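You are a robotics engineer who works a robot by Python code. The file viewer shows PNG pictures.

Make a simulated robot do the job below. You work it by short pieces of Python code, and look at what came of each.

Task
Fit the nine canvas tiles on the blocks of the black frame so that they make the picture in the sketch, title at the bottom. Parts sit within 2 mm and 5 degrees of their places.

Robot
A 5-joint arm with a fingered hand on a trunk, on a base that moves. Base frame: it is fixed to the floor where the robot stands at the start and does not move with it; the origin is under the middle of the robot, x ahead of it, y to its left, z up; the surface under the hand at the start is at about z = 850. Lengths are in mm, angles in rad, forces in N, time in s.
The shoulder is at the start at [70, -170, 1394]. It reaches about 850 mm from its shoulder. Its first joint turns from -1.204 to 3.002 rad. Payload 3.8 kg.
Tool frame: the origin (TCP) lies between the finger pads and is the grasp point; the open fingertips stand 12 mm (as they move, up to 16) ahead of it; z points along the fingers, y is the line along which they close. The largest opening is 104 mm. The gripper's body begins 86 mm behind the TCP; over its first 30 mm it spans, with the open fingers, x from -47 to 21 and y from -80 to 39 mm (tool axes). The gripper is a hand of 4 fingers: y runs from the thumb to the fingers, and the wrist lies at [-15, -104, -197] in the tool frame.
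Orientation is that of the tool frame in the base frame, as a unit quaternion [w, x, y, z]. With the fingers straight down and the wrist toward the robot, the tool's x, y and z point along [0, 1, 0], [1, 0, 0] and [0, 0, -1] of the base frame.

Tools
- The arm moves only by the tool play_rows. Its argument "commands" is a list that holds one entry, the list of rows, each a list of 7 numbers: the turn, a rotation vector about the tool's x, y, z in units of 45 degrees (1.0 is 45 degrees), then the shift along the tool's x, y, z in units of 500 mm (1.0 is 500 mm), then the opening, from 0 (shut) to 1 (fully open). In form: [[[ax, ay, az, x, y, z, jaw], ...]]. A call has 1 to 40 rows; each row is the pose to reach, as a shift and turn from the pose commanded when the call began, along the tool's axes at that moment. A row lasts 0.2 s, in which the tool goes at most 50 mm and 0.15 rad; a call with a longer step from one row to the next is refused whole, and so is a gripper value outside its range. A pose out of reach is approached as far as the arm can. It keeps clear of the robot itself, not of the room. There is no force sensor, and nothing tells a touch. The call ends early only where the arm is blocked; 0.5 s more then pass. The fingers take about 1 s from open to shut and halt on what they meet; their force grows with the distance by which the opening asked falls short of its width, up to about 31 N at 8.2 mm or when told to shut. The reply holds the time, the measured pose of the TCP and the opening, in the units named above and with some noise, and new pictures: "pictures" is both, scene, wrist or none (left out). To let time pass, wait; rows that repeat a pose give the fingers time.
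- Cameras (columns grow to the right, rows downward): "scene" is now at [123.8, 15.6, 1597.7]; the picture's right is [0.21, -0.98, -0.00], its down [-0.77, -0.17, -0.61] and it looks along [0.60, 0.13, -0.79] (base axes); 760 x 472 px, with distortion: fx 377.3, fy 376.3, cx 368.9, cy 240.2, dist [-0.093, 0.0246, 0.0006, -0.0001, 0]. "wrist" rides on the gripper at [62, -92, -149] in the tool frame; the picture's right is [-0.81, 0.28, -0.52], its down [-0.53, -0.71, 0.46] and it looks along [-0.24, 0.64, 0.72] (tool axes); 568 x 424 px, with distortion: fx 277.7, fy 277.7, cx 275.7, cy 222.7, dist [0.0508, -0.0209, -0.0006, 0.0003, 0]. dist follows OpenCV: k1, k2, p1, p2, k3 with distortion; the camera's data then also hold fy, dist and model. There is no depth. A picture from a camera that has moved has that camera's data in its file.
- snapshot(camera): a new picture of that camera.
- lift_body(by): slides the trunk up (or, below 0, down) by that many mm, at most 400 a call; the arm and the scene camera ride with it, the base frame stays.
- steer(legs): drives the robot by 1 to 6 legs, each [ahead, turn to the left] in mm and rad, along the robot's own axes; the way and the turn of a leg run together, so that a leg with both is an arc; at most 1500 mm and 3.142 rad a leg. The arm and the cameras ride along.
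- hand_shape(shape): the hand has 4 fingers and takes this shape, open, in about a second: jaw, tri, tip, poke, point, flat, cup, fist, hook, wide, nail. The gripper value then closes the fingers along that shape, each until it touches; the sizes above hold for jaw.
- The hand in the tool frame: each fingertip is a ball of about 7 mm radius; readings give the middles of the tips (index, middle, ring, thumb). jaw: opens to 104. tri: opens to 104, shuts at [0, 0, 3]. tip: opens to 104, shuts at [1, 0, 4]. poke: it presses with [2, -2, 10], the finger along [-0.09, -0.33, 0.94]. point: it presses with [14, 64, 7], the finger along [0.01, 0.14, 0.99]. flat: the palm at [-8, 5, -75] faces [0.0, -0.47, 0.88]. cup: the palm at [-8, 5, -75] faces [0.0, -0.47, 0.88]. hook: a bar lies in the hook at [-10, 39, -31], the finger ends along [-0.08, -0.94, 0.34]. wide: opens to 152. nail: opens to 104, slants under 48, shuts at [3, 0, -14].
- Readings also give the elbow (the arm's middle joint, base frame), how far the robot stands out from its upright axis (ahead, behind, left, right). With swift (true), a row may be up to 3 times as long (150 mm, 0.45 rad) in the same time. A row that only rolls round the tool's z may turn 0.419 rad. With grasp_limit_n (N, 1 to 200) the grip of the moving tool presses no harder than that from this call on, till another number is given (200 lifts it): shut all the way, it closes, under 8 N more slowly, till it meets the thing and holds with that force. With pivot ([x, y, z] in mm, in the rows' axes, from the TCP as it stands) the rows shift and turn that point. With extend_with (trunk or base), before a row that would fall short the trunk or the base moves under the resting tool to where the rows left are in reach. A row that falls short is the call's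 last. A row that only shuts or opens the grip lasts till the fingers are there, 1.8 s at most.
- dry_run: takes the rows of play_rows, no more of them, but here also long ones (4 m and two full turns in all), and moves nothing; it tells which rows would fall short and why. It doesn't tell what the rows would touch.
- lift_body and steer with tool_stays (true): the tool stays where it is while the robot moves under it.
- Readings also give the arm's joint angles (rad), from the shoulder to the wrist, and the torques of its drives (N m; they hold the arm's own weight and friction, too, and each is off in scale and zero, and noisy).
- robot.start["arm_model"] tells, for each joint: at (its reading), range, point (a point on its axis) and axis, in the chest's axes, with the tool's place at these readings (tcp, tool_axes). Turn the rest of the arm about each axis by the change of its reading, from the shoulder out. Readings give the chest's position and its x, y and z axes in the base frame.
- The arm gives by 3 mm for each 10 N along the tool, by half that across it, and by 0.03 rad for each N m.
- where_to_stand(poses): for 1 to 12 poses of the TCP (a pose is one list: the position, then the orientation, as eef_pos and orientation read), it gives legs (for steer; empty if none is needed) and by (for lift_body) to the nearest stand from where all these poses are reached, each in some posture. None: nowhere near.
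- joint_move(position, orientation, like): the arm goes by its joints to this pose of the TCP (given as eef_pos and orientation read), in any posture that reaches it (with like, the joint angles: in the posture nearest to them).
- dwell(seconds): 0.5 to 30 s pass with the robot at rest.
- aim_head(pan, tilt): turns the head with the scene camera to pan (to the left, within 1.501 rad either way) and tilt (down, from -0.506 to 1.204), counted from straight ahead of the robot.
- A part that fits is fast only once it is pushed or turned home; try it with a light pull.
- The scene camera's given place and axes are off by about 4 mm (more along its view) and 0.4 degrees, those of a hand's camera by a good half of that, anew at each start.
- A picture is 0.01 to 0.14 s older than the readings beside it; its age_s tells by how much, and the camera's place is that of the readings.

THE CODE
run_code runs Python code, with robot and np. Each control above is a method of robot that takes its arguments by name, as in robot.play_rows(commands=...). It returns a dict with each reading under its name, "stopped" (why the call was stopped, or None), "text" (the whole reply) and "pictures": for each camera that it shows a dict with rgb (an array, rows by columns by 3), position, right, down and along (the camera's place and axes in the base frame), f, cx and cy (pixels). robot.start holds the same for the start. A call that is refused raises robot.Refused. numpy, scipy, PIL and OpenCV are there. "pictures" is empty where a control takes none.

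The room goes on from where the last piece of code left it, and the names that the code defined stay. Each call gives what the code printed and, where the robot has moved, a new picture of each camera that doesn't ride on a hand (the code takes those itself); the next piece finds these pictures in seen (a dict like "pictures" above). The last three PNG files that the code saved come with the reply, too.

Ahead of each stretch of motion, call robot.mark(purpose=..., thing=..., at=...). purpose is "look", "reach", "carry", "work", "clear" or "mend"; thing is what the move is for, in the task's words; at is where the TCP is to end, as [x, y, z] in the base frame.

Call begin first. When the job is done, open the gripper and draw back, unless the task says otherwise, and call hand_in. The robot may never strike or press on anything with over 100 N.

Request:
begin()

```text
The code runs in /workdir/runs/start0.
t: 0.0
eef_pos: [464.1, -402.5, 1027.9]
orientation: [0.0, 0.707, 0.707, 0.0]
finger_gap: 103.6
shape: jaw
fingertips: [[6.0, 57.3, 2.6], [-10.6, 59.0, 3.6], [-27.7, 59.5, -0.3], [0.3, -59.7, 2.0]]
joint angles: [-0.925, 2.054, 0.0, 1.888, 0.0, -0.318, 2.054]
joint torques: [9.83, 7.98, -0.06, -0.42, 0.12, -0.33, 0.07]
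elbow: [212.6, -472.1, 1465.8]
trunk travel left (down, up): [-846.0, 94.0]
robot x, y, heading: [0.6, 1.9, -0.009]
stands out: [540.0, 272.0, 309.0, 544.0]
chest position: [-1.2, 0.1, 1393.4]
chest axes: [[1.0, 0.0, 0.0], [0.0, 1.0, 0.0003], [0.0, -0.0003, 1.0]]
head pan, tilt: [0.215, 0.915]
at 0 s; pictures: scene
```

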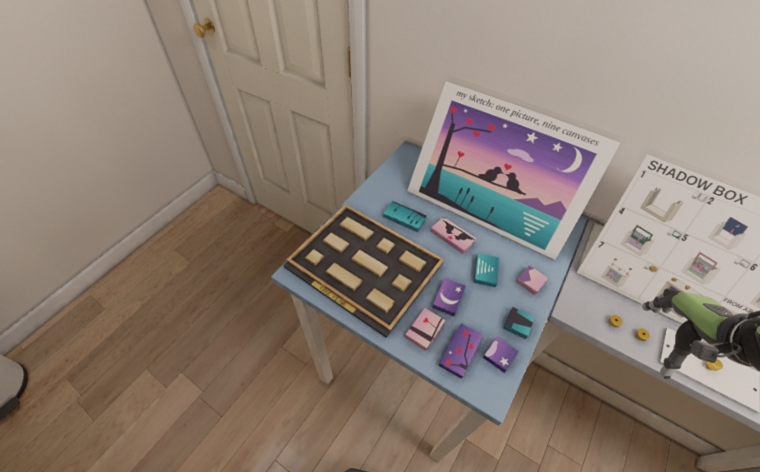

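```python
import json, cv2
from PIL import Image
s=robot.start
for k,v in s.items():
    if k=='pictures': 
        for c,p in v.items(): print(c,{a:(b if a!='rgb' else b.shape) for a,b in p.items()})
    else: print(k,':',v)
print([m for m in dir(robot) if not m.startswith('_')])
r=robot.snapshot(camera='scene')
im=r['pictures']['scene']['rgb']
Image.fromarray(im[60:440,260:640]).resize((1330,1330),Image.BICUBIC).save('a.png')
r=robot.snapshot(camera='wrist')
Image.fromarray(r['pictures']['wrist']['rgb']).save('w.png')
print({a:(b if a!='rgb' else b.shape) for a,b in r['pictures']['wrist'].items()})
```

```text
stopped : None
text : t: 0.0
eef_pos: [464.1, -402.5, 1027.9]
orientation: [0.0, 0.707, 0.707, 0.0]
finger_gap: 103.6
shape: jaw
fingertips: [[6.0, 57.3, 2.6], [-10.6, 59.0, 3.6], [-27.7, 59.5, -0.3], [0.3, -59.7, 2.0]]
joint angles: [-0.925, 2.054, 0.0, 1.888, 0.0, -0.318, 2.054]
joint torques: [9.83, 7.98, -0.06, -0.42, 0.12, -0.33, 0.07]
elbow: [212.6, -472.1, 1465.8]
trunk travel left (down, up): [-846.0, 94.0]
robot x, y, heading: [0.6, 1.9, -0.009]
stands out: [540.0, 272.0, 309.0, 544.0]
chest position: [-1.2, 0.1, 1393.4]
chest axes: [[1.0, 0.0, 0.0], [0.0, 1.0, 0.0003], [0.0, -0.0003, 1.0]]
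head pan, tilt: [0.215, 0.915]
t : 0.0
eef_pos : [464.1, -402.5, 1027.9]
orientation : [0.0, 0.707, 0.707, 0.0]
finger_gap : 103.6
shape : jaw
fingertips : [[6.0, 57.3, 2.6], [-10.6, 59.0, 3.6], [-27.7, 59.5, -0.3], [0.3, -59.7, 2.0]]
joint angles : [-0.925, 2.054, 0.0, 1.888, 0.0, -0.318, 2.054]
joint torques : [9.83, 7.98, -0.06, -0.42, 0.12, -0.33, 0.07]
elbow : [212.6, -472.1, 1465.8]
trunk travel left (down, up) : [-846.0, 94.0]
robot x, y, heading : [0.6, 1.9, -0.009]
stands out : [540.0, 272.0, 309.0, 544.0]
chest position : [-1.2, 0.1, 1393.4]
chest axes : [[1.0, 0.0, 0.0], [0.0, 1.0, 0.0003], [0.0, -0.0003, 1.0]]
head pan, tilt : [0.215, 0.915]
scene {'position': array([ 123.8,   15.6, 1597.7]), 'right': array([ 2.135e-01, -9.769e-01, -3.000e-04]), 'down': array([-0.7746, -0.1691, -0.6095]), 'along': array([ 0.5954,  0.1303, -0.7928]), 'f': 377.3, 'cx': 368.9, 'cy': 240.2, 'fy': 376.3, 'dist': array([-0.093 ,  0.0246,  0.0006, -0.0001,  0.    ]), 'model': 'radial', 'age_s': 0.042, 'rgb': (472, 760, 3)}
wrist {'position': array([ 369.5, -340.7, 1177.7]), 'right': array([ 0.2752, -0.8102,  0.5175]), 'down': array([-0.7125, -0.5333, -0.4559]), 'along': array([ 0.6454, -0.2433, -0.7241]), 'f': 277.7, 'cx': 275.7, 'cy': 222.7, 'fy': 277.7, 'dist': array([ 0.0508, -0.0209, -0.0006,  0.0003,  0.    ]), 'model': 'radial', 'age_s': 0.015, 'rgb': (424, 568, 3)}
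arm_model : {'at': [-0.92502, 2.05425, 0.0, 1.88862, 0.0, -0.31782, 2.05425], 'range': [[-1.15192, 2.96706], [-0.40143, 2.56563], [0.0, 0.0], [0.03491, 2.51327], [0.0, 0.0], [-2.00713, 2.00713], [-3.00197, 3.00197]], 'point': [[69.9, -100.0, 0.1], [69.9, -169.2, 0.1], [107.7, -259.4, 28.6], [213.8, -469.8, 71.5], [271.2, -469.7, -4.8], [359.0, -416.4, -167.9], [392.1, -416.4, -211.8]], 'axis': [[0.0, -1.0, 0.0003], [-0.6019, 0.0002, 0.7986], [0.0, 0.0, 0.0], [0.7071, 0.465, 0.5328], [0.0, 0.0, 0.0], [0.7071, 0.465, 0.5328], [0.6019, -0.0002, -0.7986]], 'slides': [False, False, False, False, False, False, False], 'tcp': [463.5, -401.4, -365.1], 'tool_axes': [[0.0001, 1.0, -0.0002], [1.0, -0.0001, 0.0001], [0.0001, -0.0002, -1.0]]}
['Refused', 'start']
{'position': array([ 369.5, -340.7, 1177.7]), 'right': array([ 0.2752, -0.8102,  0.5175]), 'down': array([-0.7125, -0.5333, -0.4559]), 'along': array([ 0.6454, -0.2433, -0.7241]), 'f': 277.7, 'cx': 275.7, 'cy': 222.7, 'fy': 277.7, 'dist': array([ 0.0508, -0.0209, -0.0006,  0.0003,  0.    ]), 'model': 'radial', 'age_s': 0.015, 'rgb': (424, 568, 3)}
at 0 s; pictures: a.png, w.png
```

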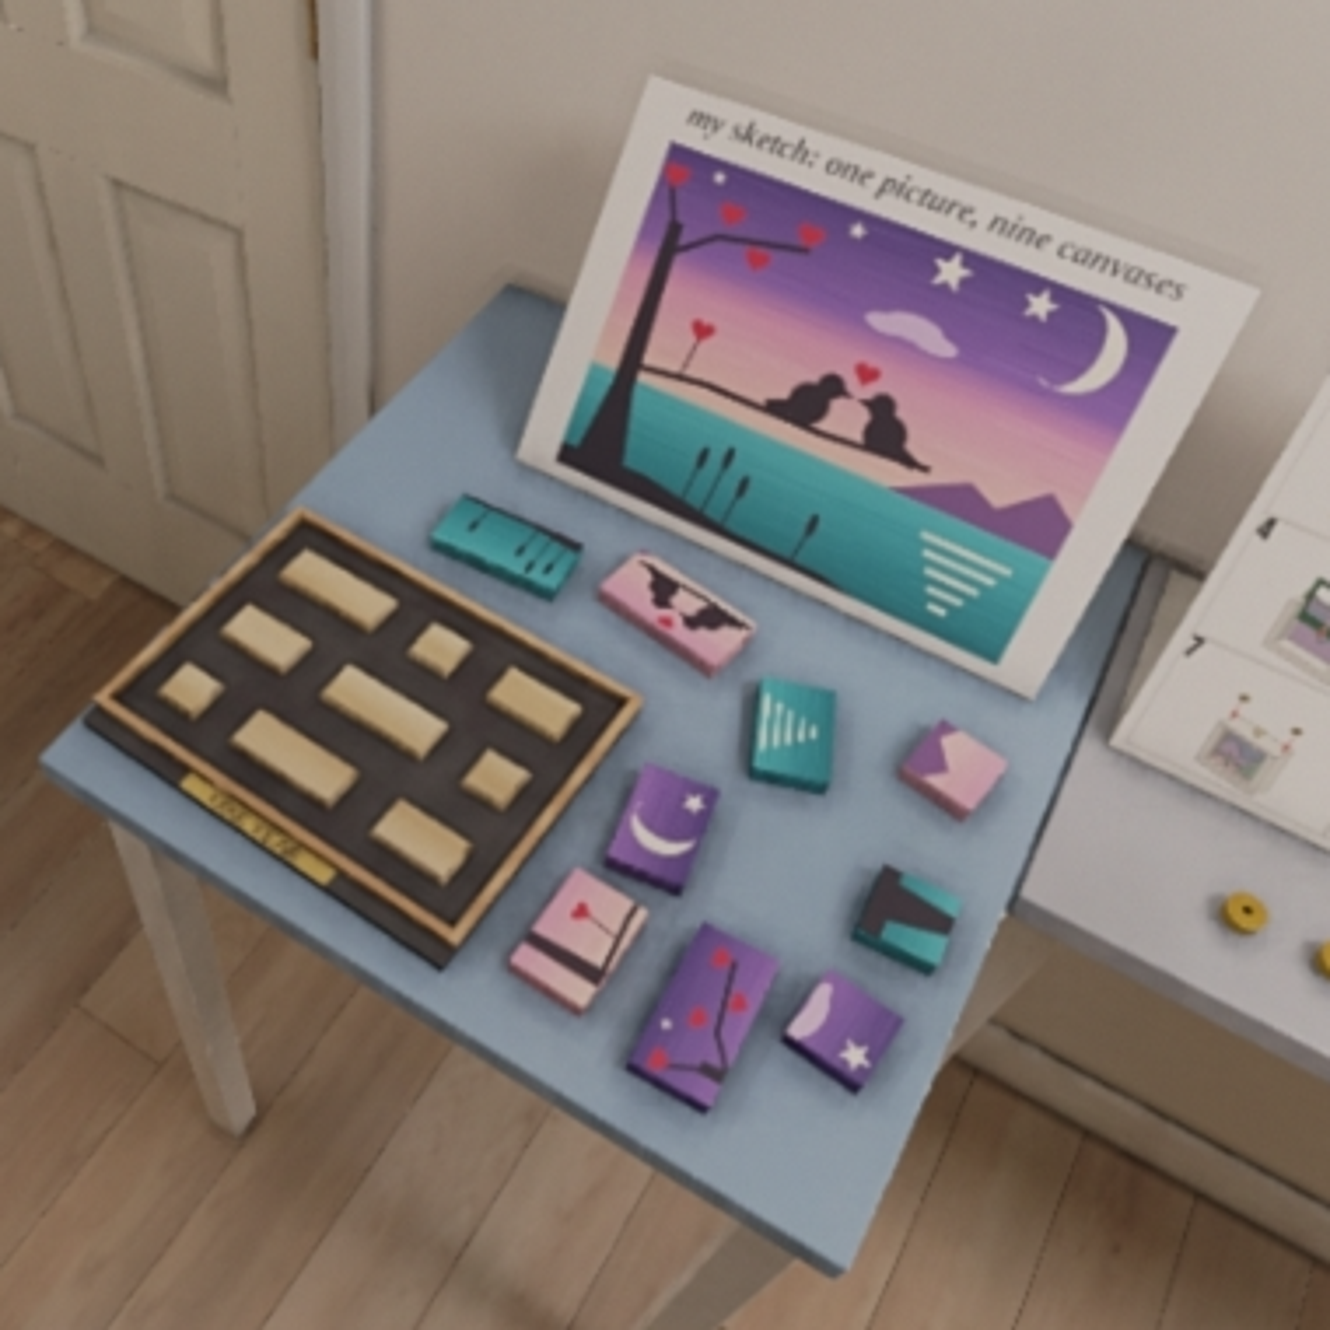

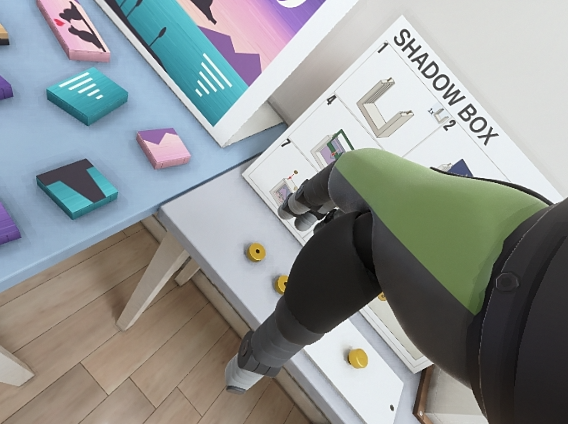

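```python
import numpy as np, cv2, time
from scipy.spatial.transform import Rotation as Rot
from scipy.optimize import least_squares
def snap(cam,n=4):
    ps=[robot.snapshot(camera=cam) for i in range(n)]
    p=dict(ps[-1]['pictures'][cam])
    p['rgb']=np.mean([q['pictures'][cam]['rgb'].astype(np.float32) for q in ps],0)
    for k in ['position','right','down','along']:
        p[k]=np.mean([q['pictures'][cam][k] for q in ps],0)
    p['cam']=cam
    p['reads']=[{k:v for k,v in q.items() if k not in('pictures','text')} for q in ps]
    return p
def KD(p): return np.array([[p['f'],0,p['cx']],[0,p['fy'],p['cy']],[0,0,1.]]),np.array(p['dist'],float)
def camR(p):
    M=np.array([p['right'],p['down'],p['along']],float)
    U,_,V=np.linalg.svd(M); return U@V
def proj(p,X):
    X=np.asarray(X,float); sh=X.shape[:-1]
    Y=(X.reshape(-1,3)-p['position'])@camR(p).T
    x=Y[:,0]/Y[:,2]; y=Y[:,1]/Y[:,2]; k1,k2,p1,p2,k3=p['dist']; r2=x*x+y*y
    rad=1+k1*r2+k2*r2*r2+k3*r2**3
    xd=x*rad+2*p1*x*y+p2*(r2+2*x*x); yd=y*rad+p1*(r2+2*y*y)+2*p2*x*y
    return np.stack([p['f']*xd+p['cx'],p['fy']*yd+p['cy']],-1).reshape(sh+(2,))
def ray(p,uv):
    K,D=KD(p); uv=np.asarray(uv,float).reshape(-1,1,2)
    n=cv2.undistortPointsIter(uv,K,D,None,None,(3,50,1e-9)).reshape(-1,2)
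    d=np.c_[n,np.ones(len(n))]@camR(p); return d/np.linalg.norm(d,axis=1,keepdims=True)
def onz(p,uv,z):
    d=ray(p,uv); t=(z-p['position'][2])/d[:,2]; return p['position']+d*t[:,None]
def tri(obs):
    A=np.zeros((3,3));b=np.zeros(3);L=[]
    for p,uv in obs:
        d=ray(p,uv)[0]; M=np.eye(3)-np.outer(d,d); A+=M; b+=M@p['position']; L.append((M,p['position']))
    X=np.linalg.solve(A,b); return X,[np.linalg.norm(M@(X-c)) for M,c in L]
def u8(a): return np.clip(a,0,255).astype(np.uint8)
def crop(p,x0,y0,x1,y1,s,name=None,grid=10):
    im=cv2.resize(p['rgb'][y0:y1,x0:x1].astype(np.float32),None,fx=s,fy=s,interpolation=cv2.INTER_CUBIC); im=u8(im)
    if grid:
        for x in range((x0//grid+1)*grid,x1,grid):
            X=int((x-x0+.5)*s); cv2.line(im,(X,0),(X,8),(255,255,0),1); 
            if x%(2*grid)==0: cv2.putText(im,str(x),(X-12,20),0,.4,(255,255,0),1)
        for y in range((y0//grid+1)*grid,y1,grid):
            Y=int((y-y0+.5)*s); cv2.line(im,(0,Y),(8,Y),(255,255,0),1); 
            if y%(2*grid)==0: cv2.putText(im,str(y),(10,Y+4),0,.4,(255,255,0),1)
    if name: Image.fromarray(im).save(name)
    return im
S0=snap('scene',8); W0=snap('wrist',8)
print(S0['reads'][0])
print([r['eef_pos'] for r in S0['reads']])
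crop(S0,440,220,560,350,10,'a.png'); crop(W0,0,0,240,260,5,'b.png');
```

```text
{'stopped': None, 'taken': ''}
Traceback (most recent call last):
  File "code2", line 50, in <module>
    print([r['eef_pos'] for r in S0['reads']])
           ~^^^^^^^^^^^
KeyError: 'eef_pos'
at 0 s; pictures: none, as the robot has not moved
```

```python
crop(S0,440,220,560,350,10,'a.png'); crop(W0,0,0,240,260,5,'b.png');
print(S0['position'],W0['position'])
```

```text
[ 123.8   15.6 1597.7] [ 369.5 -340.7 1177.7]
at 0 s; pictures: a.png, b.png
```

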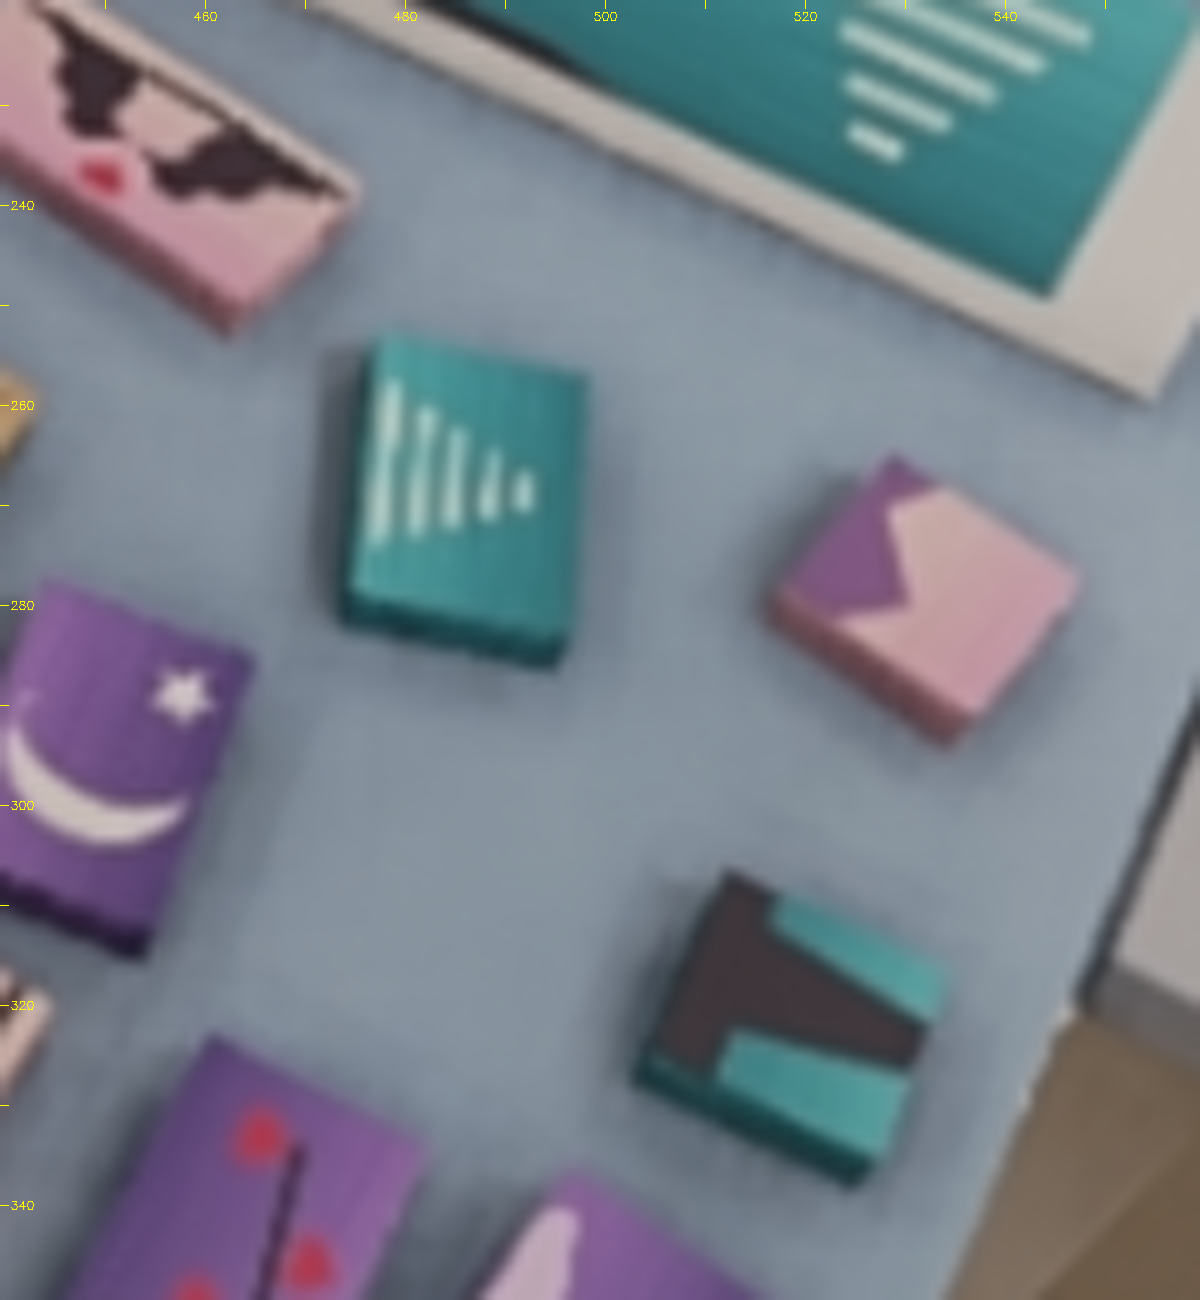

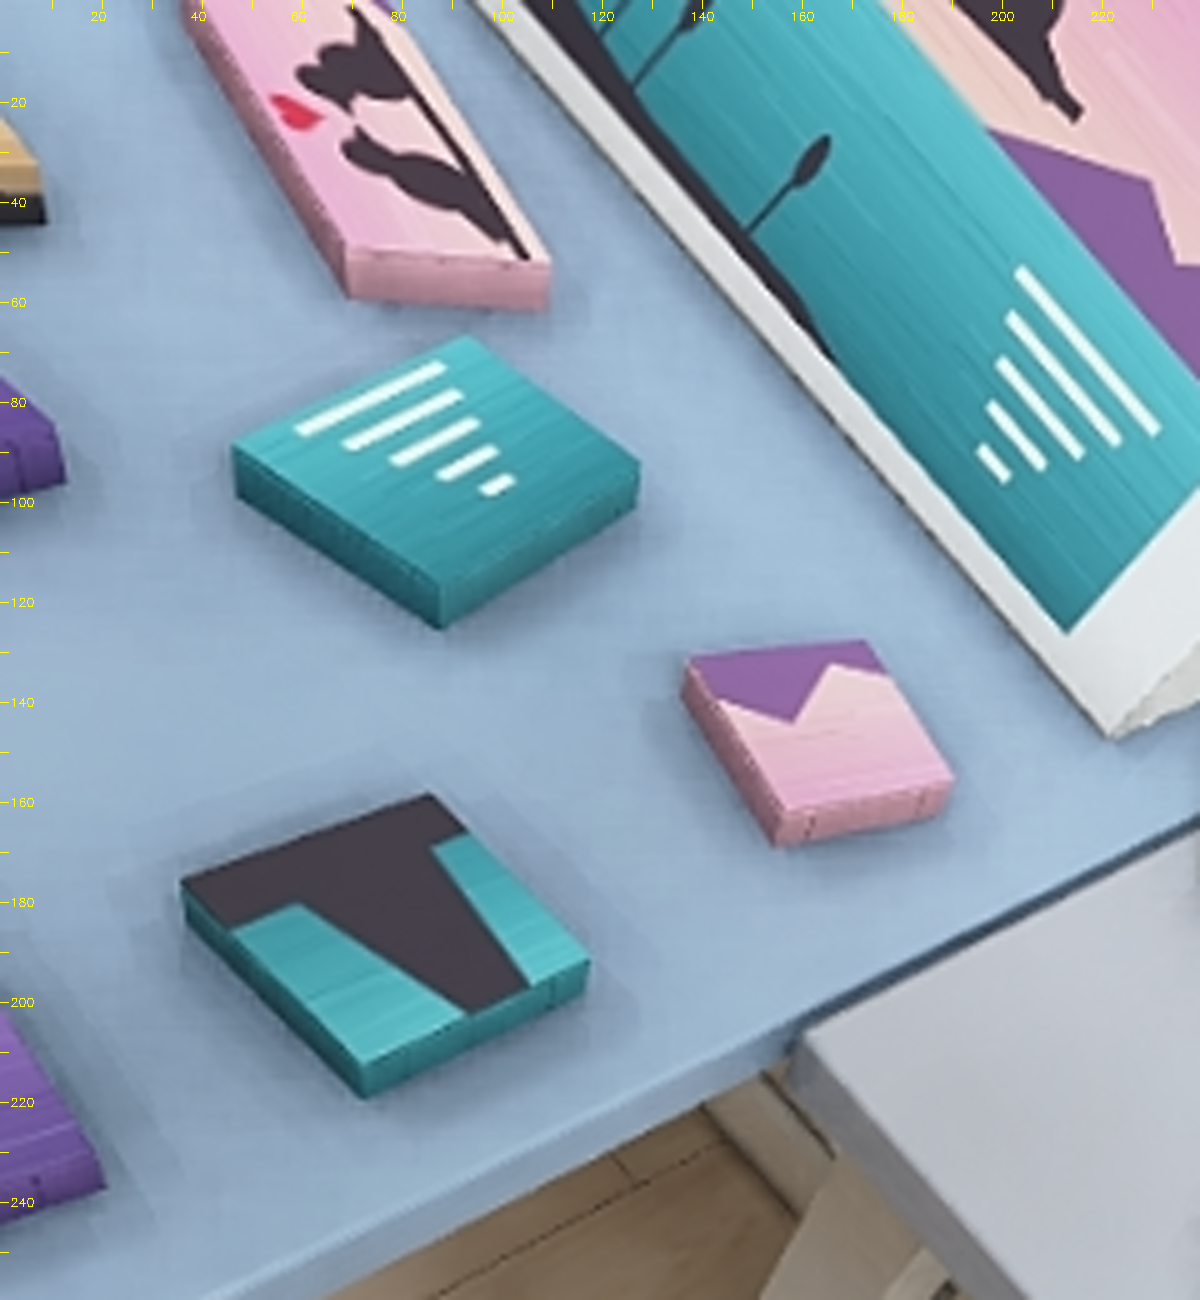

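```python
def a(x,y): return (440+x/10-.5,220+y/10-.5)
def b(x,y): return (x/5-.5,y/5-.5)
M=[((385,335),(467,336)),((590,375),(641,462)),((570,638),(441,590)),((350,590),(232,447)),((556,670),(441,630)),
((895,455),(866,640)),((1080,578),(955,778)),((970,715),(782,815)),((778,588),(688,660)),((950,750),(779,848)),
((728,870),(431,792)),((948,978),(591,961)),((880,1158),(364,1064)),((645,1048),(180,882)),((855,1190),(366,1100)),
((1050,297),(1067,635)),((1152,402),(1112,738)),((102,178),(295,113))]
P=[]
for m,n in M:
    X,e=tri([(S0,a(*m)),(W0,b(*n))]); P.append(X); print(X.round(1),np.round(e,1))
for i in (0,5,10):
    print([round(np.linalg.norm(P[i+j]-P[i+(j+1)%4]),1) for j in range(4)])
def ortho(p,z,c,ang,w,h,s):
    # picture up = direction ang from x; c centre
    u=(np.arange(int(w*s))+.5)/s-w/2; v=(np.arange(int(h*s))+.5)/s-h/2
    U,V=np.meshgrid(u,v); f=np.array([np.cos(ang),np.sin(ang)]); r=np.array([np.sin(ang),-np.cos(ang)])
    XY=np.array(c)[:2]+U[...,None]*r-V[...,None]*f
    X=np.dstack([XY,np.full(U.shape,z)]); uv=proj(p,X).astype(np.float32)
    return cv2.remap(p['rgb'].astype(np.float32),uv[...,0],uv[...,1],cv2.INTER_CUBIC)
```

```text
[ 688.  -127.7  874.7] [2.8 2.8]
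[ 686.2 -176.4  875. ] [2.7 2.7]
[ 614.4 -173.4  870.7] [2.8 2.8]
[ 616.9 -123.3  870.5] [2.7 2.7]
[ 614.2 -173.8  857.4] [3. 3.]
[ 676.8 -247.6  876.9] [2.9 2.9]
[ 650.6 -288.8  877.8] [3.1 3.1]
[ 610.7 -262.7  873.3] [2.6 2.6]
[ 637.1 -220.6  872.6] [3.2 3.2]
[ 611.8 -263.9  858. ] [3.6 3.6]
[ 561.8 -208.1  872.4] [3.8 3.8]
[ 545.7 -255.5  871.5] [3.9 3.9]
[ 500.7 -239.6  870.2] [3.5 3.5]
[ 517.  -191.2  868. ] [3.2 3.2]
[ 500.8 -239.7  854. ] [3.8 3.8]
[ 730.6 -286.8  877.5] [1.9 1.9]
[ 713.  -314.4  867.6] [3. 3.]
[722.2 -57.4 873.4] [2.8 2.8]
[np.float64(48.7), np.float64(72.0), np.float64(50.1), np.float64(71.3)]
[np.float64(48.9), np.float64(47.8), np.float64(49.7), np.float64(48.2)]
[np.float64(50.0), np.float64(47.8), np.float64(51.1), np.float64(48.1)]
at 0 s; pictures: none, as the robot has not moved
```

```python
def orthoimg(p,z,c,ang,w,h,s,name,grid=50):
    im=u8(ortho(p,z,c,ang,w,h,s))
    f=np.array([np.cos(ang),np.sin(ang)]); r=np.array([np.sin(ang),-np.cos(ang)])
    if grid:
      for x in range(-500,1500,grid):
        for y in range(-1000,1000,grid):
            d=np.array([x,y])-np.array(c)[:2]; u=(d@r+w/2)*s; v=(-d@f+h/2)*s
            if 0<u<w*s and 0<v<h*s:
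                cv2.drawMarker(im,(int(u),int(v)),(255,255,0),0,6,1)
                if x%(2*grid)==0 and y%(2*grid)==0: cv2.putText(im,f'{x},{y}',(int(u)+3,int(v)-3),0,.4,(255,255,0),1)
    Image.fromarray(im).save(name); return im
orthoimg(S0,872,(600,20),0,720,560,2,'a.png');
crop(S0,270,190,460,350,7,'b.png');
```

```text
at 0 s; pictures: a.png, b.png
```

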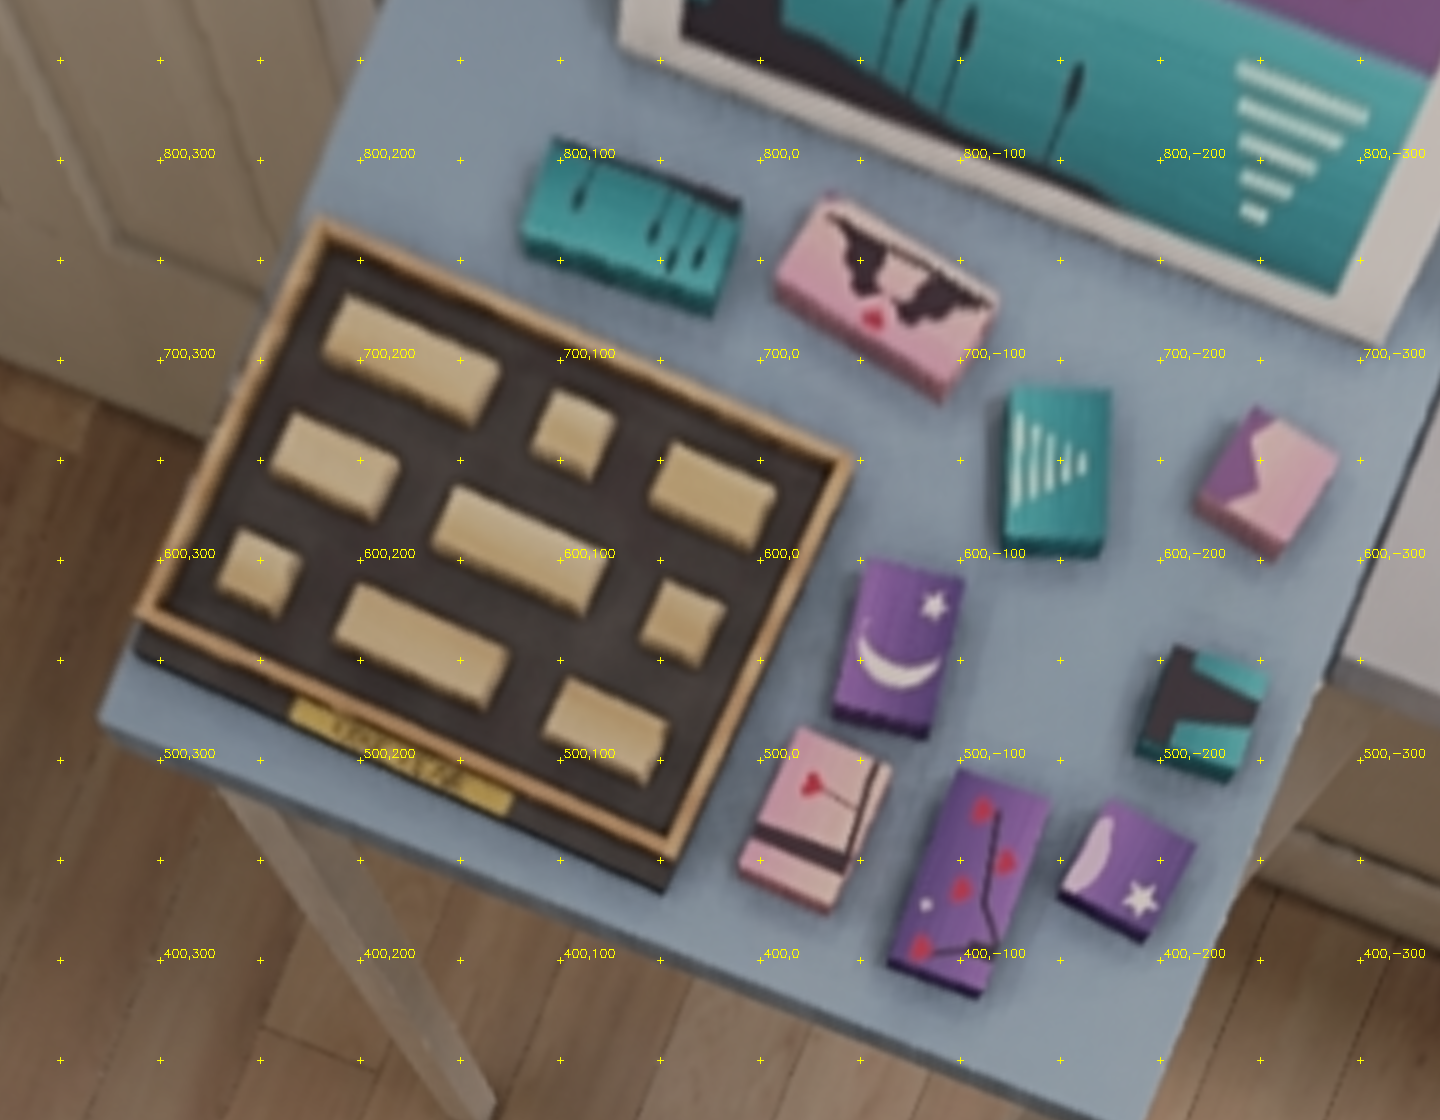

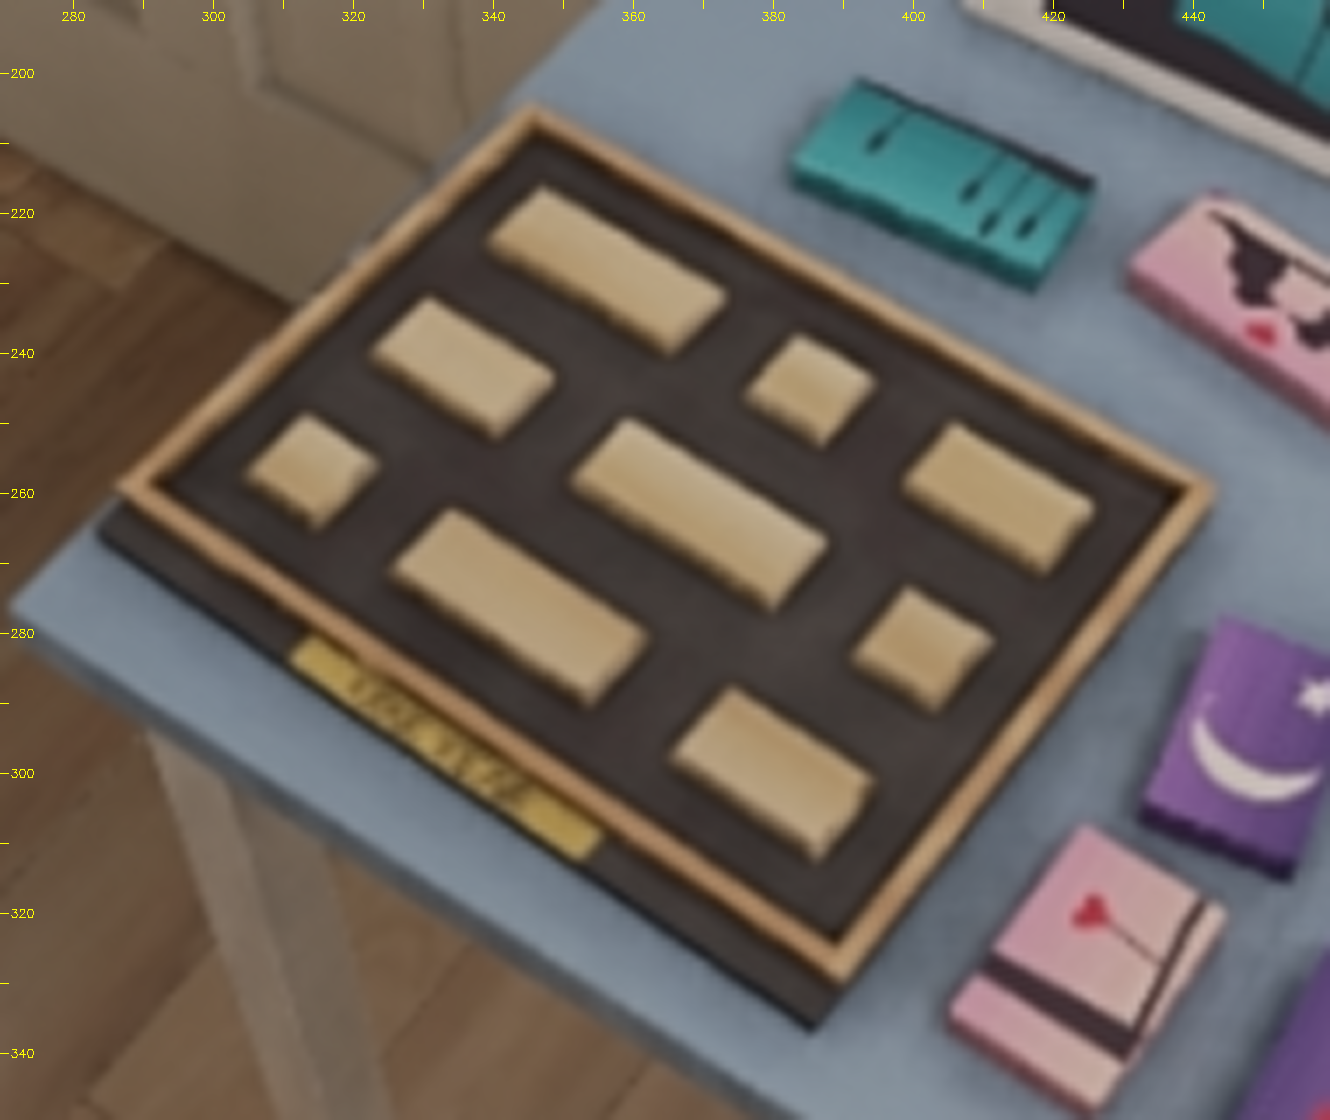

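```python
AM=robot.start['arm_model']
Q0=np.array(AM['at']); RNG=np.array(AM['range']); PT=np.array(AM['point']); AX=np.array(AM['axis']); JI=[0,1,3,5,6]
for i in JI: AX[i]/=np.linalg.norm(AX[i])
TCP0=np.array(AM['tcp']); TA=np.array(AM['tool_axes']).T
def rodr(a,t):
    K=np.array([[0,-a[2],a[1]],[a[2],0,-a[0]],[-a[1],a[0],0]]); return np.eye(3)+np.sin(t)*K+(1-np.cos(t))*K@K
def fk(q,full=False):
    R=np.eye(3);t=np.zeros(3);pts=[];axs=[]
    for i in JI:
        pts.append(R@PT[i]+t); axs.append(R@AX[i])
        Ri=rodr(AX[i],q[i]-Q0[i]); t=t+R@(PT[i]-Ri@PT[i]); R=R@Ri
    if full: return R@TCP0+t,R@TA,np.array(pts),np.array(axs)
    return R@TCP0+t,R@TA
p,R,pts,axs=fk(np.zeros(7),True); print(p.round(1),'\n',R.round(3),'\n',pts.round(1),'\n',axs.round(3))
def dry(rows,**k):
    try: return robot.dry_run(commands=[rows],**k)
    except robot.Refused as e: return {'text':'REF '+str(e)}
for rows in ([[0,0,0,0.2,0,0,1]],[[0,0,0,0,0.2,0,1]],[[0,0,0,0,0,0.2,1]],[[0,0,1,0,0,0,1]],[[0,0,-1,0,0,0,1]],[[0,0,0,0.6,0.2,0.1,1]],[[0,0,0,1.1,0.4,0.2,1]]):
    r=dry(rows); print(rows,r)
```

```text
[  34.7 -154.4 -843.3] 
 [[ 0.     0.799 -0.602]
 [ 1.    -0.    -0.   ]
 [-0.    -0.602 -0.799]] 
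 [[ 6.990e+01 -1.000e+02  1.000e-01]
 [ 6.990e+01 -1.692e+02  1.000e-01]
 [ 9.960e+01 -1.693e+02 -3.394e+02]
 [ 7.000e+01 -1.693e+02 -6.229e+02]
 [ 7.000e+01 -1.694e+02 -6.779e+02]] 
 [[ 0. -1.  0.]
 [-1. -0. -0.]
 [ 0. -1.  0.]
 [ 0. -1.  0.]
 [ 0. -0. -1.]]
[[0, 0, 0, 0.2, 0, 0, 1]] {'stopped': None, 'text': "would fall short: row 1 (row 1: the arm can't take that pose from this posture; short by 88.0 mm and 0.0 rad; no clear posture reaches the last pose from here; it does with the base 100.0 mm ahead and 0.0 to the left; it does with the tool turned by [0.0, -0.524, 0.0] rad about the base axes; with extend_with the robot looks for a place from which the rows are in reach)\nfingertips at the last pose, as now bent (base frame): [[522.0, -296.0, 1025.0], [523.0, -313.0, 1024.0], [523.0, -330.0, 1028.0], [405.0, -302.0, 1026.0]]", 'would fall short': "row 1 (row 1: the arm can't take that pose from this posture; short by 88.0 mm and 0.0 rad; no clear posture reaches the last pose from here; it does with the base 100.0 mm ahead and 0.0 to the left; it does with the tool turned by [0.0, -0.524, 0.0] rad about the base axes; with extend_with the robot looks for a place from which the rows are in reach)", 'fingertips at the last pose, as now bent (base frame)': [[522.0, -296.0, 1025.0], [523.0, -313.0, 1024.0], [523.0, -330.0, 1028.0], [405.0, -302.0, 1026.0]], 'pictures': {}}
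[[0, 0, 0, 0, 0.2, 0, 1]] {'stopped': None, 'text': "would fall short: row 1 (row 1: the arm can't take that pose from this posture; short by 97.0 mm and 0.0 rad; no clear posture reaches the last pose from here; it does with the base 100.0 mm ahead and 0.0 to the left; it does with the tool turned by [-0.524, 0.0, 0.0] rad about the base axes; with extend_with the robot looks for a place from which the rows are in reach)\nfingertips at the last pose, as now bent (base frame): [[622.0, -396.0, 1025.0], [623.0, -413.0, 1024.0], [623.0, -430.0, 1028.0], [505.0, -402.0, 1026.0]]", 'would fall short': "row 1 (row 1: the arm can't take that pose from this posture; short by 97.0 mm and 0.0 rad; no clear posture reaches the last pose from here; it does with the base 100.0 mm ahead and 0.0 to the left; it does with the tool turned by [-0.524, 0.0, 0.0] rad about the base axes; with extend_with the robot looks for a place from which the rows are in reach)", 'fingertips at the last pose, as now bent (base frame)': [[622.0, -396.0, 1025.0], [623.0, -413.0, 1024.0], [623.0, -430.0, 1028.0], [505.0, -402.0, 1026.0]], 'pictures': {}}
[[0, 0, 0, 0, 0, 0.2, 1]] {'stopped': None, 'text': "would fall short: row 1 (row 1: the arm can't take that pose from this posture; short by 99.0 mm and 0.0 rad; the last pose is in reach with the trunk moved by -100.0 mm; with extend_with the robot looks for a place from which the rows are in reach)\nfingertips at the last pose, as now bent (base frame): [[522.0, -396.0, 925.0], [523.0, -413.0, 924.0], [523.0, -430.0, 928.0], [405.0, -402.0, 926.0]]", 'would fall short': "row 1 (row 1: the arm can't take that pose from this posture; short by 99.0 mm and 0.0 rad; the last pose is in reach with the trunk moved by -100.0 mm; with extend_with the robot looks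 for a place from which the rows are in reach)", 'fingertips at the last pose, as now bent (base frame)': [[522.0, -396.0, 925.0], [523.0, -413.0, 924.0], [523.0, -430.0, 928.0], [405.0, -402.0, 926.0]], 'pictures': {}}
[[0, 0, 1, 0, 0, 0, 1]] {'stopped': None, 'text': "would fall short: row 1 (row 1: the arm can't take that pose from this posture; short by 2.0 mm and 0.733 rad; no clear posture reaches the last pose from here; with extend_with the robot looks for a place from which the rows are in reach)\nfingertips at the last pose, as now bent (base frame): [[509.0, -438.0, 1025.0], [497.0, -451.0, 1024.0], [485.0, -463.0, 1028.0], [422.0, -360.0, 1026.0]]", 'would fall short': "row 1 (row 1: the arm can't take that pose from this posture; short by 2.0 mm and 0.733 rad; no clear posture reaches the last pose from here; with extend_with the robot looks for a place from which the rows are in reach)", 'fingertips at the last pose, as now bent (base frame)': [[509.0, -438.0, 1025.0], [497.0, -451.0, 1024.0], [485.0, -463.0, 1028.0], [422.0, -360.0, 1026.0]], 'pictures': {}}
[[0, 0, -1, 0, 0, 0, 1]] {'stopped': None, 'text': "would fall short: row 1 (row 1: the arm can't take that pose from this posture; short by 2.0 mm and 0.733 rad; no clear posture reaches the last pose from here; it does with the tool turned by [-0.192, 0.192, 0.0] rad about the base axes; with extend_with the robot looks for a place from which the rows are in reach)\nfingertips at the last pose, as now bent (base frame): [[500.0, -356.0, 1025.0], [513.0, -368.0, 1024.0], [525.0, -380.0, 1028.0], [422.0, -443.0, 1026.0]]", 'would fall short': "row 1 (row 1: the arm can't take that pose from this posture; short by 2.0 mm and 0.733 rad; no clear posture reaches the last pose from here; it does with the tool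 turned by [-0.192, 0.192, 0.0] rad about the base axes; with extend_with the robot looks for a place from which the rows are in reach)", 'fingertips at the last pose, as now bent (base frame)': [[500.0, -356.0, 1025.0], [513.0, -368.0, 1024.0], [525.0, -380.0, 1028.0], [422.0, -443.0, 1026.0]], 'pictures': {}}
[[0, 0, 0, 0.6, 0.2, 0.1, 1]] {'stopped': None, 'text': "would fall short: row 1 (row 1: the arm can't take that pose from this posture; short by 318.0 mm and 0.0 rad; no clear posture reaches the last pose from here; with extend_with the robot looks for a place from which the rows are in reach)\nfingertips at the last pose, as now bent (base frame): [[622.0, -96.0, 975.0], [623.0, -113.0, 974.0], [623.0, -130.0, 978.0], [505.0, -102.0, 976.0]]", 'would fall short': "row 1 (row 1: the arm can't take that pose from this posture; short by 318.0 mm and 0.0 rad; no clear posture reaches the last pose from here; with extend_with the robot looks for a place from which the rows are in reach)", 'fingertips at the last pose, as now bent (base frame)': [[622.0, -96.0, 975.0], [623.0, -113.0, 974.0], [623.0, -130.0, 978.0], [505.0, -102.0, 976.0]], 'pictures': {}}
[[0, 0, 0, 1.1, 0.4, 0.2, 1]] {'stopped': None, 'text': "would fall short: row 1 (row 1: the arm can't take that pose from this posture; short by 591.0 mm and 0.0 rad; no clear posture reaches the last pose from here; with extend_with the robot looks for a place from which the rows are in reach)\nfingertips at the last pose, as now bent (base frame): [[722.0, 154.0, 925.0], [723.0, 137.0, 924.0], [723.0, 120.0, 928.0], [605.0, 148.0, 926.0]]", 'would fall short': "row 1 (row 1: the arm can't take that pose from this posture; short by 591.0 mm and 0.0 rad; no clear posture reaches the last pose from here; with extend_with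 the robot looks for a place from which the rows are in reach)", 'fingertips at the last pose, as now bent (base frame)': [[722.0, 154.0, 925.0], [723.0, 137.0, 924.0], [723.0, 120.0, 928.0], [605.0, 148.0, 926.0]], 'pictures': {}}
at 0 s; pictures: scene
```

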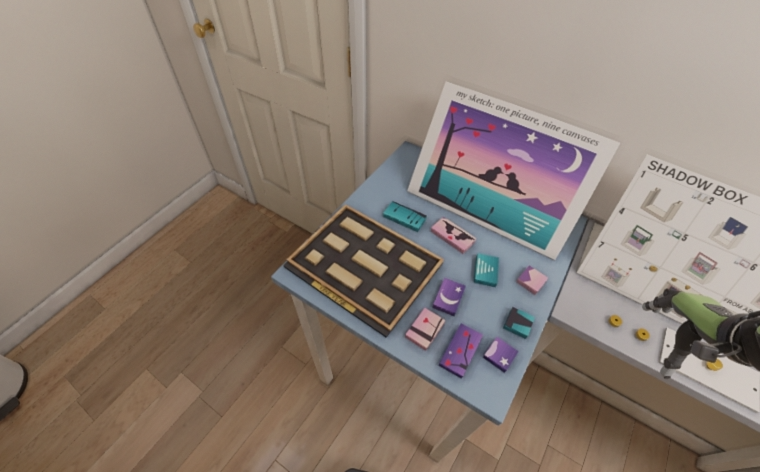

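```python
p0,R0,pts0,axs0=fk(np.zeros(7),True)
SH=np.array([69.9,-169.25,0.1]); 
UA=np.array([29.7,-339.5]); FA=np.array([-29.6,-283.5])
WT=R0.T@(np.array([70,-169.3,-622.9])-p0); A7T=R0.T@np.array([0,0,-1.]); print(WT,A7T)
def Rdown(psi,tilt=0.0,roll=0.0):
    # tool y at heading psi; tilt about tool y; roll about tool x
    y=np.array([np.cos(psi),np.sin(psi),0]); z=np.array([0,0,-1.]); x=np.cross(y,z)
    R=np.array([x,y,z]).T
    return R@rodr(np.array([0,1.,0]),tilt)@rodr(np.array([1.,0,0]),roll)
def wrap(a): return (a+np.pi)%(2*np.pi)-np.pi
def ik_curve(pxy,R,zs):
    # for each candidate TCP height zs (chest frame) and both plane signs: residual and joints
    out=[]
    P=np.c_[np.full(len(zs),pxy[0]),np.full(len(zs),pxy[1]),zs]
    W=P+R@WT-SH; a7=R@A7T
    n0=np.cross(W,a7); n0/=np.linalg.norm(n0,axis=1,keepdims=True)+1e-12
    for sg in (1,-1):
      n=n0*sg   # elbow axis = R1 R2 (0,-1,0)
      for br in (0,1):
        c2=-n[:,1]; q2=np.arccos(np.clip(c2,-1,1))*(1 if br==0 else -1); s2=np.sin(q2)
        # R2(0,-1,0) = (0,-c2,s2); R1 about -y: z -> (-sin q1,0,cos q1)
        q1=np.arctan2(-n[:,0]*np.sign(s2),n[:,2]*np.sign(s2))
        q1=np.where(q1<-2.2,q1+2*np.pi,q1)
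        ex=np.c_[np.cos(q1),0*q1,np.sin(q1)]; ez=np.cross(ex,-n)
        w=np.c_[(W*ex).sum(1),(W*ez).sum(1)]-UA
        res=np.linalg.norm(w,axis=1)-np.linalg.norm(FA)
        q4=wrap(np.arctan2(w[:,1],w[:,0])-np.arctan2(FA[1],FA[0]))
        tot=np.arctan2(ex@a7,-(ez@a7)); q6=wrap(tot-q4)
        # roll
        yv=-n; xv=ex*np.cos(tot)[:,None]+ez*np.sin(tot)[:,None]
        tx=R[:,0]; q7=np.arctan2(xv@tx,yv@tx)
        out.append((res,np.c_[q1,q2,0*q1,q4,0*q1,q6,q7]))
    return out
ZS=np.arange(-900,-50,5.)
def ik_all(pxy,R,mar=0.0):
    sols=[]
    for res,q in ik_curve(pxy,R,ZS):
        for i in np.nonzero((res[:-1]*res[1:]<0))[0]:
            if np.abs(q[i]-q[i+1]).max()>0.6: continue
            t=res[i]/(res[i]-res[i+1]); qq=q[i]*(1-t)+q[i+1]*t; z=ZS[i]+5*t
            m=min(min(qq[j]-RNG[j,0],RNG[j,1]-qq[j]) for j in JI)
            if m>mar: sols.append((z,qq,m))
    return sols
for z,q,m in ik_all((463.5,-401.4),Rdown(0)): print(z,q.round(3),m,fk(q)[0].round(1))
for z,q,m in ik_all((500,-100),Rdown(1.0)): print(z,q.round(3),m,fk(q)[0].round(1),fk(q)[1].round(2))
import matplotlib; matplotlib.use('Agg'); import matplotlib.pyplot as plt
xs=np.arange(100,801,25); ys=np.arange(-800,401,25)
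fig,ax=plt.subplots(4,6,figsize=(20,11)); t0=time.time()
for k,psi in enumerate(np.arange(-180,180,15)):
    Z=np.full((len(xs),len(ys)),np.nan); R=Rdown(np.radians(psi))
    for i,x in enumerate(xs):
        for j,y in enumerate(ys):
            s=[u for u in ik_all((x,y),R,0.03) if u[0]>-630]
            if s: Z[i,j]=min(u[0] for u in s)
    A=ax.flat[k]; im=A.imshow(Z,origin='lower',extent=(ys[0],ys[-1],xs[0],xs[-1]),vmin=-630,vmax=-100,cmap='jet'); A.invert_xaxis(); A.set_title(str(psi)); A.grid()
plt.tight_layout(); plt.colorbar(im,ax=ax); plt.savefig('a.png',dpi=90); print(time.time()-t0)
```

```text
[ -14.98828152 -104.45045292 -197.25429294] [3.12737881e-04 6.01741666e-01 7.98690758e-01]
-365.25263858449483 [-0.925  2.054 -0.     1.888 -0.    -0.317  2.054] 0.2269678380018436 [ 463.5 -401.4 -365.1]
Traceback (most recent call last):
  File "code7", line 47, in <module>
    import matplotlib; matplotlib.use('Agg'); import matplotlib.pyplot as plt
    ^^^^^^^^^^^^^^^^^
ModuleNotFoundError: No module named 'matplotlib'
at 0 s; pictures: none, as the robot has not moved
```

```python
xs=np.arange(0,801,25); ys=np.arange(-900,501,25)
def reachmap(tilt=0,name='a.png',roll=0):
    tiles=[]
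    for k,psi in enumerate(np.arange(-180,180,15)):
        Z=np.full((len(xs),len(ys)),np.nan); R=Rdown(np.radians(psi),tilt,roll)
        for i,x in enumerate(xs):
            for j,y in enumerate(ys):
                s=[u for u in ik_all((x,y),R,0.03) if u[0]>-630]
                if s: Z[i,j]=min(u[0] for u in s)
        c=cv2.applyColorMap(u8(np.nan_to_num((Z+630)/580*255)),cv2.COLORMAP_JET)[...,::-1].copy(); c[np.isnan(Z)]=235
        c=cv2.resize(c[::-1,::-1],None,fx=6,fy=6,interpolation=cv2.INTER_NEAREST)
        for x in range(0,801,200): cv2.line(c,(0,int((800-x)/25*6+3)),(c.shape[1],int((800-x)/25*6+3)),(150,150,150),1)
        for y in range(-800,501,200): cv2.line(c,(int((500-y)/25*6+3),0),(int((500-y)/25*6+3),c.shape[0]),(0,0,0) if y==0 else (150,150,150),1)
        cv2.putText(c,str(psi),(5,20),0,.7,(0,0,0),2); c[:,-2:]=0; c[-2:]=0; tiles.append(c)
    im=np.vstack([np.hstack(tiles[i*4:i*4+4]) for i in range(6)]); Image.fromarray(im).save(name)
t0=time.time(); reachmap(); print(time.time()-t0)
```

```text
71.93465852737427
at 0 s; pictures: a.png
```

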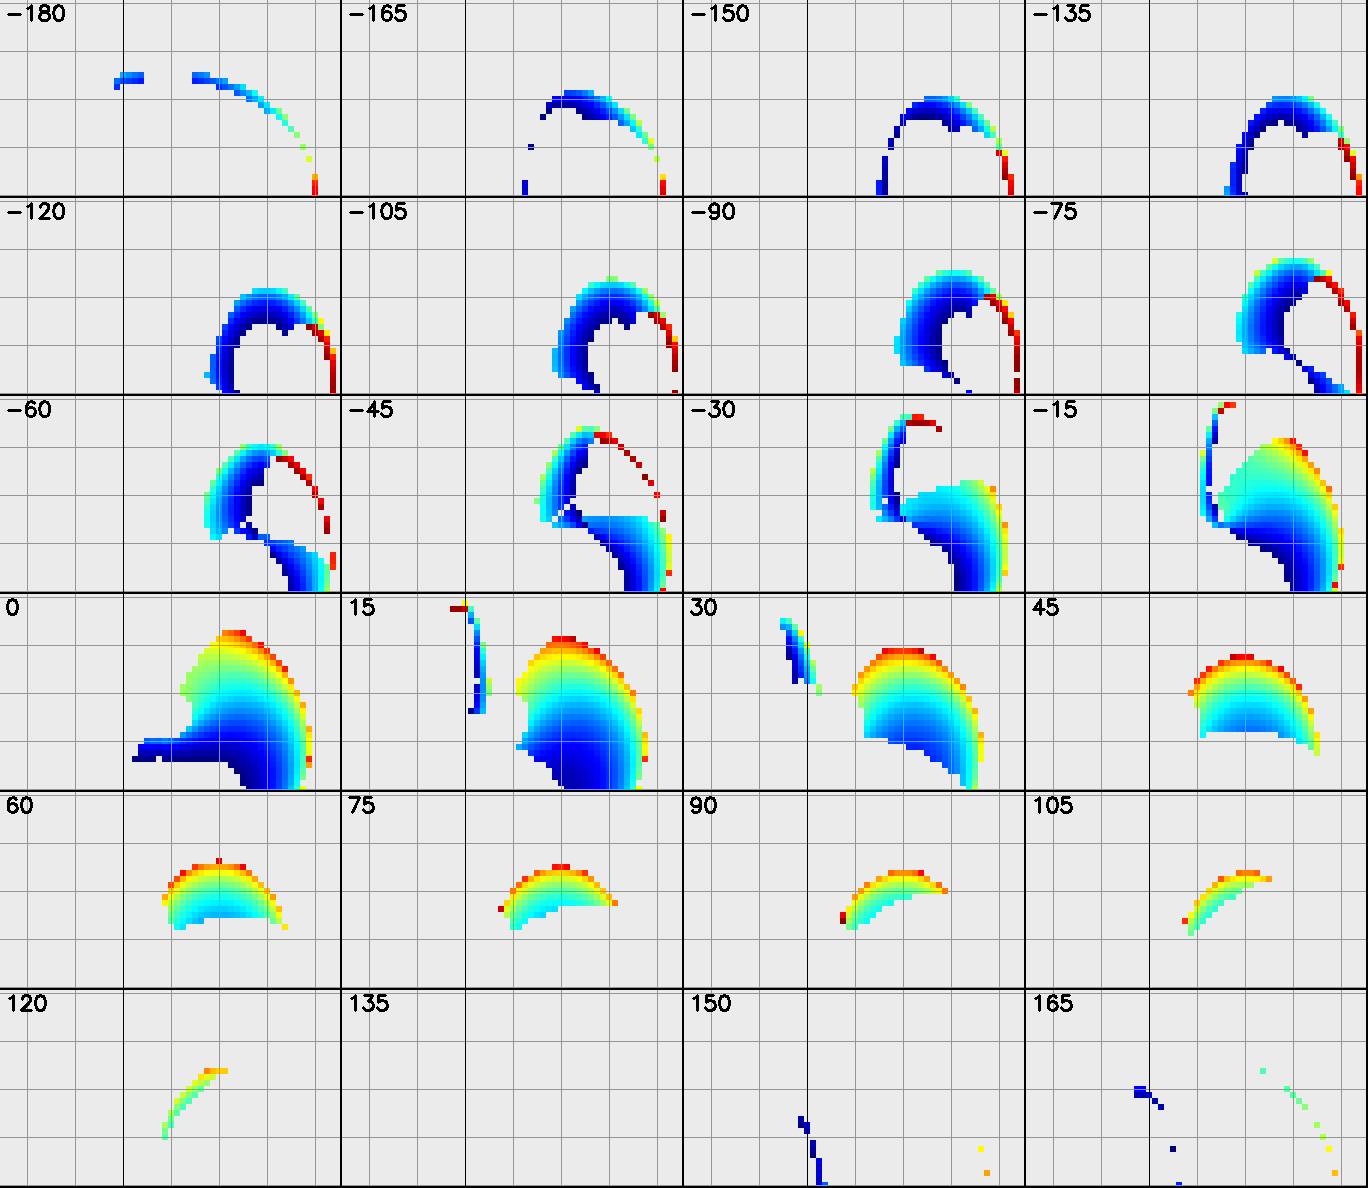

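```python
def c3(x,y): return (260+x/3.5-.5,60+y/3.5-.5)
for n,uv,z in [('FL',c3(38,762),857),('FR',c3(848,1268),857),('BL',c3(510,285),857),('BR',c3(1148,545),857),('legL',c3(240,1137),0),('legR',(437,460),0),('t2 FL',c3(1020,897),850),('t2 edge',(759,408),850),
               ('sketchL',c3(517,458),857),('sketchR',c3(1033,698),857),('bin',(28,385),0),('bin2',(10,415),0),('corner',(215,185),0),('wall',(0,352),0),('door',(300,258),0),('base',(355,468),250)]:
    print(n,onz(S0,uv,z).round(0))
crop(S0,250,280,560,472,4,'a.png');
print(robot.where_to_stand(poses=[[473,-28,900]+list(np.roll(Rot.from_matrix(Rdown(np.radians(68))).as_quat(),1)),[648,213,900]+list(np.roll(Rot.from_matrix(Rdown(np.radians(-23))).as_quat(),1))]))
print(robot.where_to_stand(poses=[[473,-28,900]+list(np.roll(Rot.from_matrix(Rdown(np.radians(68))).as_quat(),1))]))
print(robot.where_to_stand(poses=[[648,213,900]+list(np.roll(Rot.from_matrix(Rdown(np.radians(-23))).as_quat(),1))]))
```

```text
FL [[525. 337. 857.]]
FR [[ 318. -193.  857.]]
BL [[1089.  110.  857.]]
BR [[ 889. -420.  857.]]
legL [[545. 282.   0.]]
legR [[ 355. -196.    0.]]
t2 FL [[ 565. -300.  850.]]
t2 edge [[ 440. -708.  850.]]
sketchL [[873.  71. 857.]]
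sketchR [[ 720. -317.  857.]]
bin [[ 226. 1563.    0.]]
bin2 [[ 102. 1548.    0.]]
corner [[1541. 1293.    0.]]
wall [[ 319. 1811.    0.]]
door [[1134.  601.    0.]]
base [[242.  87. 250.]]
{'stopped': None, 'text': 'legs: None\nby: None', 'legs': None, 'by': None, 'pictures': {}}
{'stopped': None, 'text': 'legs: [[0.0, 0.785], [212.1, 0.0], [0.0, -0.785]]\nby: -200.0', 'legs': [[0.0, 0.785], [212.1, 0.0], [0.0, -0.785]], 'by': -200.0, 'pictures': {}}
{'stopped': None, 'text': 'legs: [[0.0, -1.571], [-300.0, 0.0], [0.0, 2.094]]\nby: -100.0', 'legs': [[0.0, -1.571], [-300.0, 0.0], [0.0, 2.094]], 'by': -100.0, 'pictures': {}}
at 0 s; pictures: scene, a.png
```

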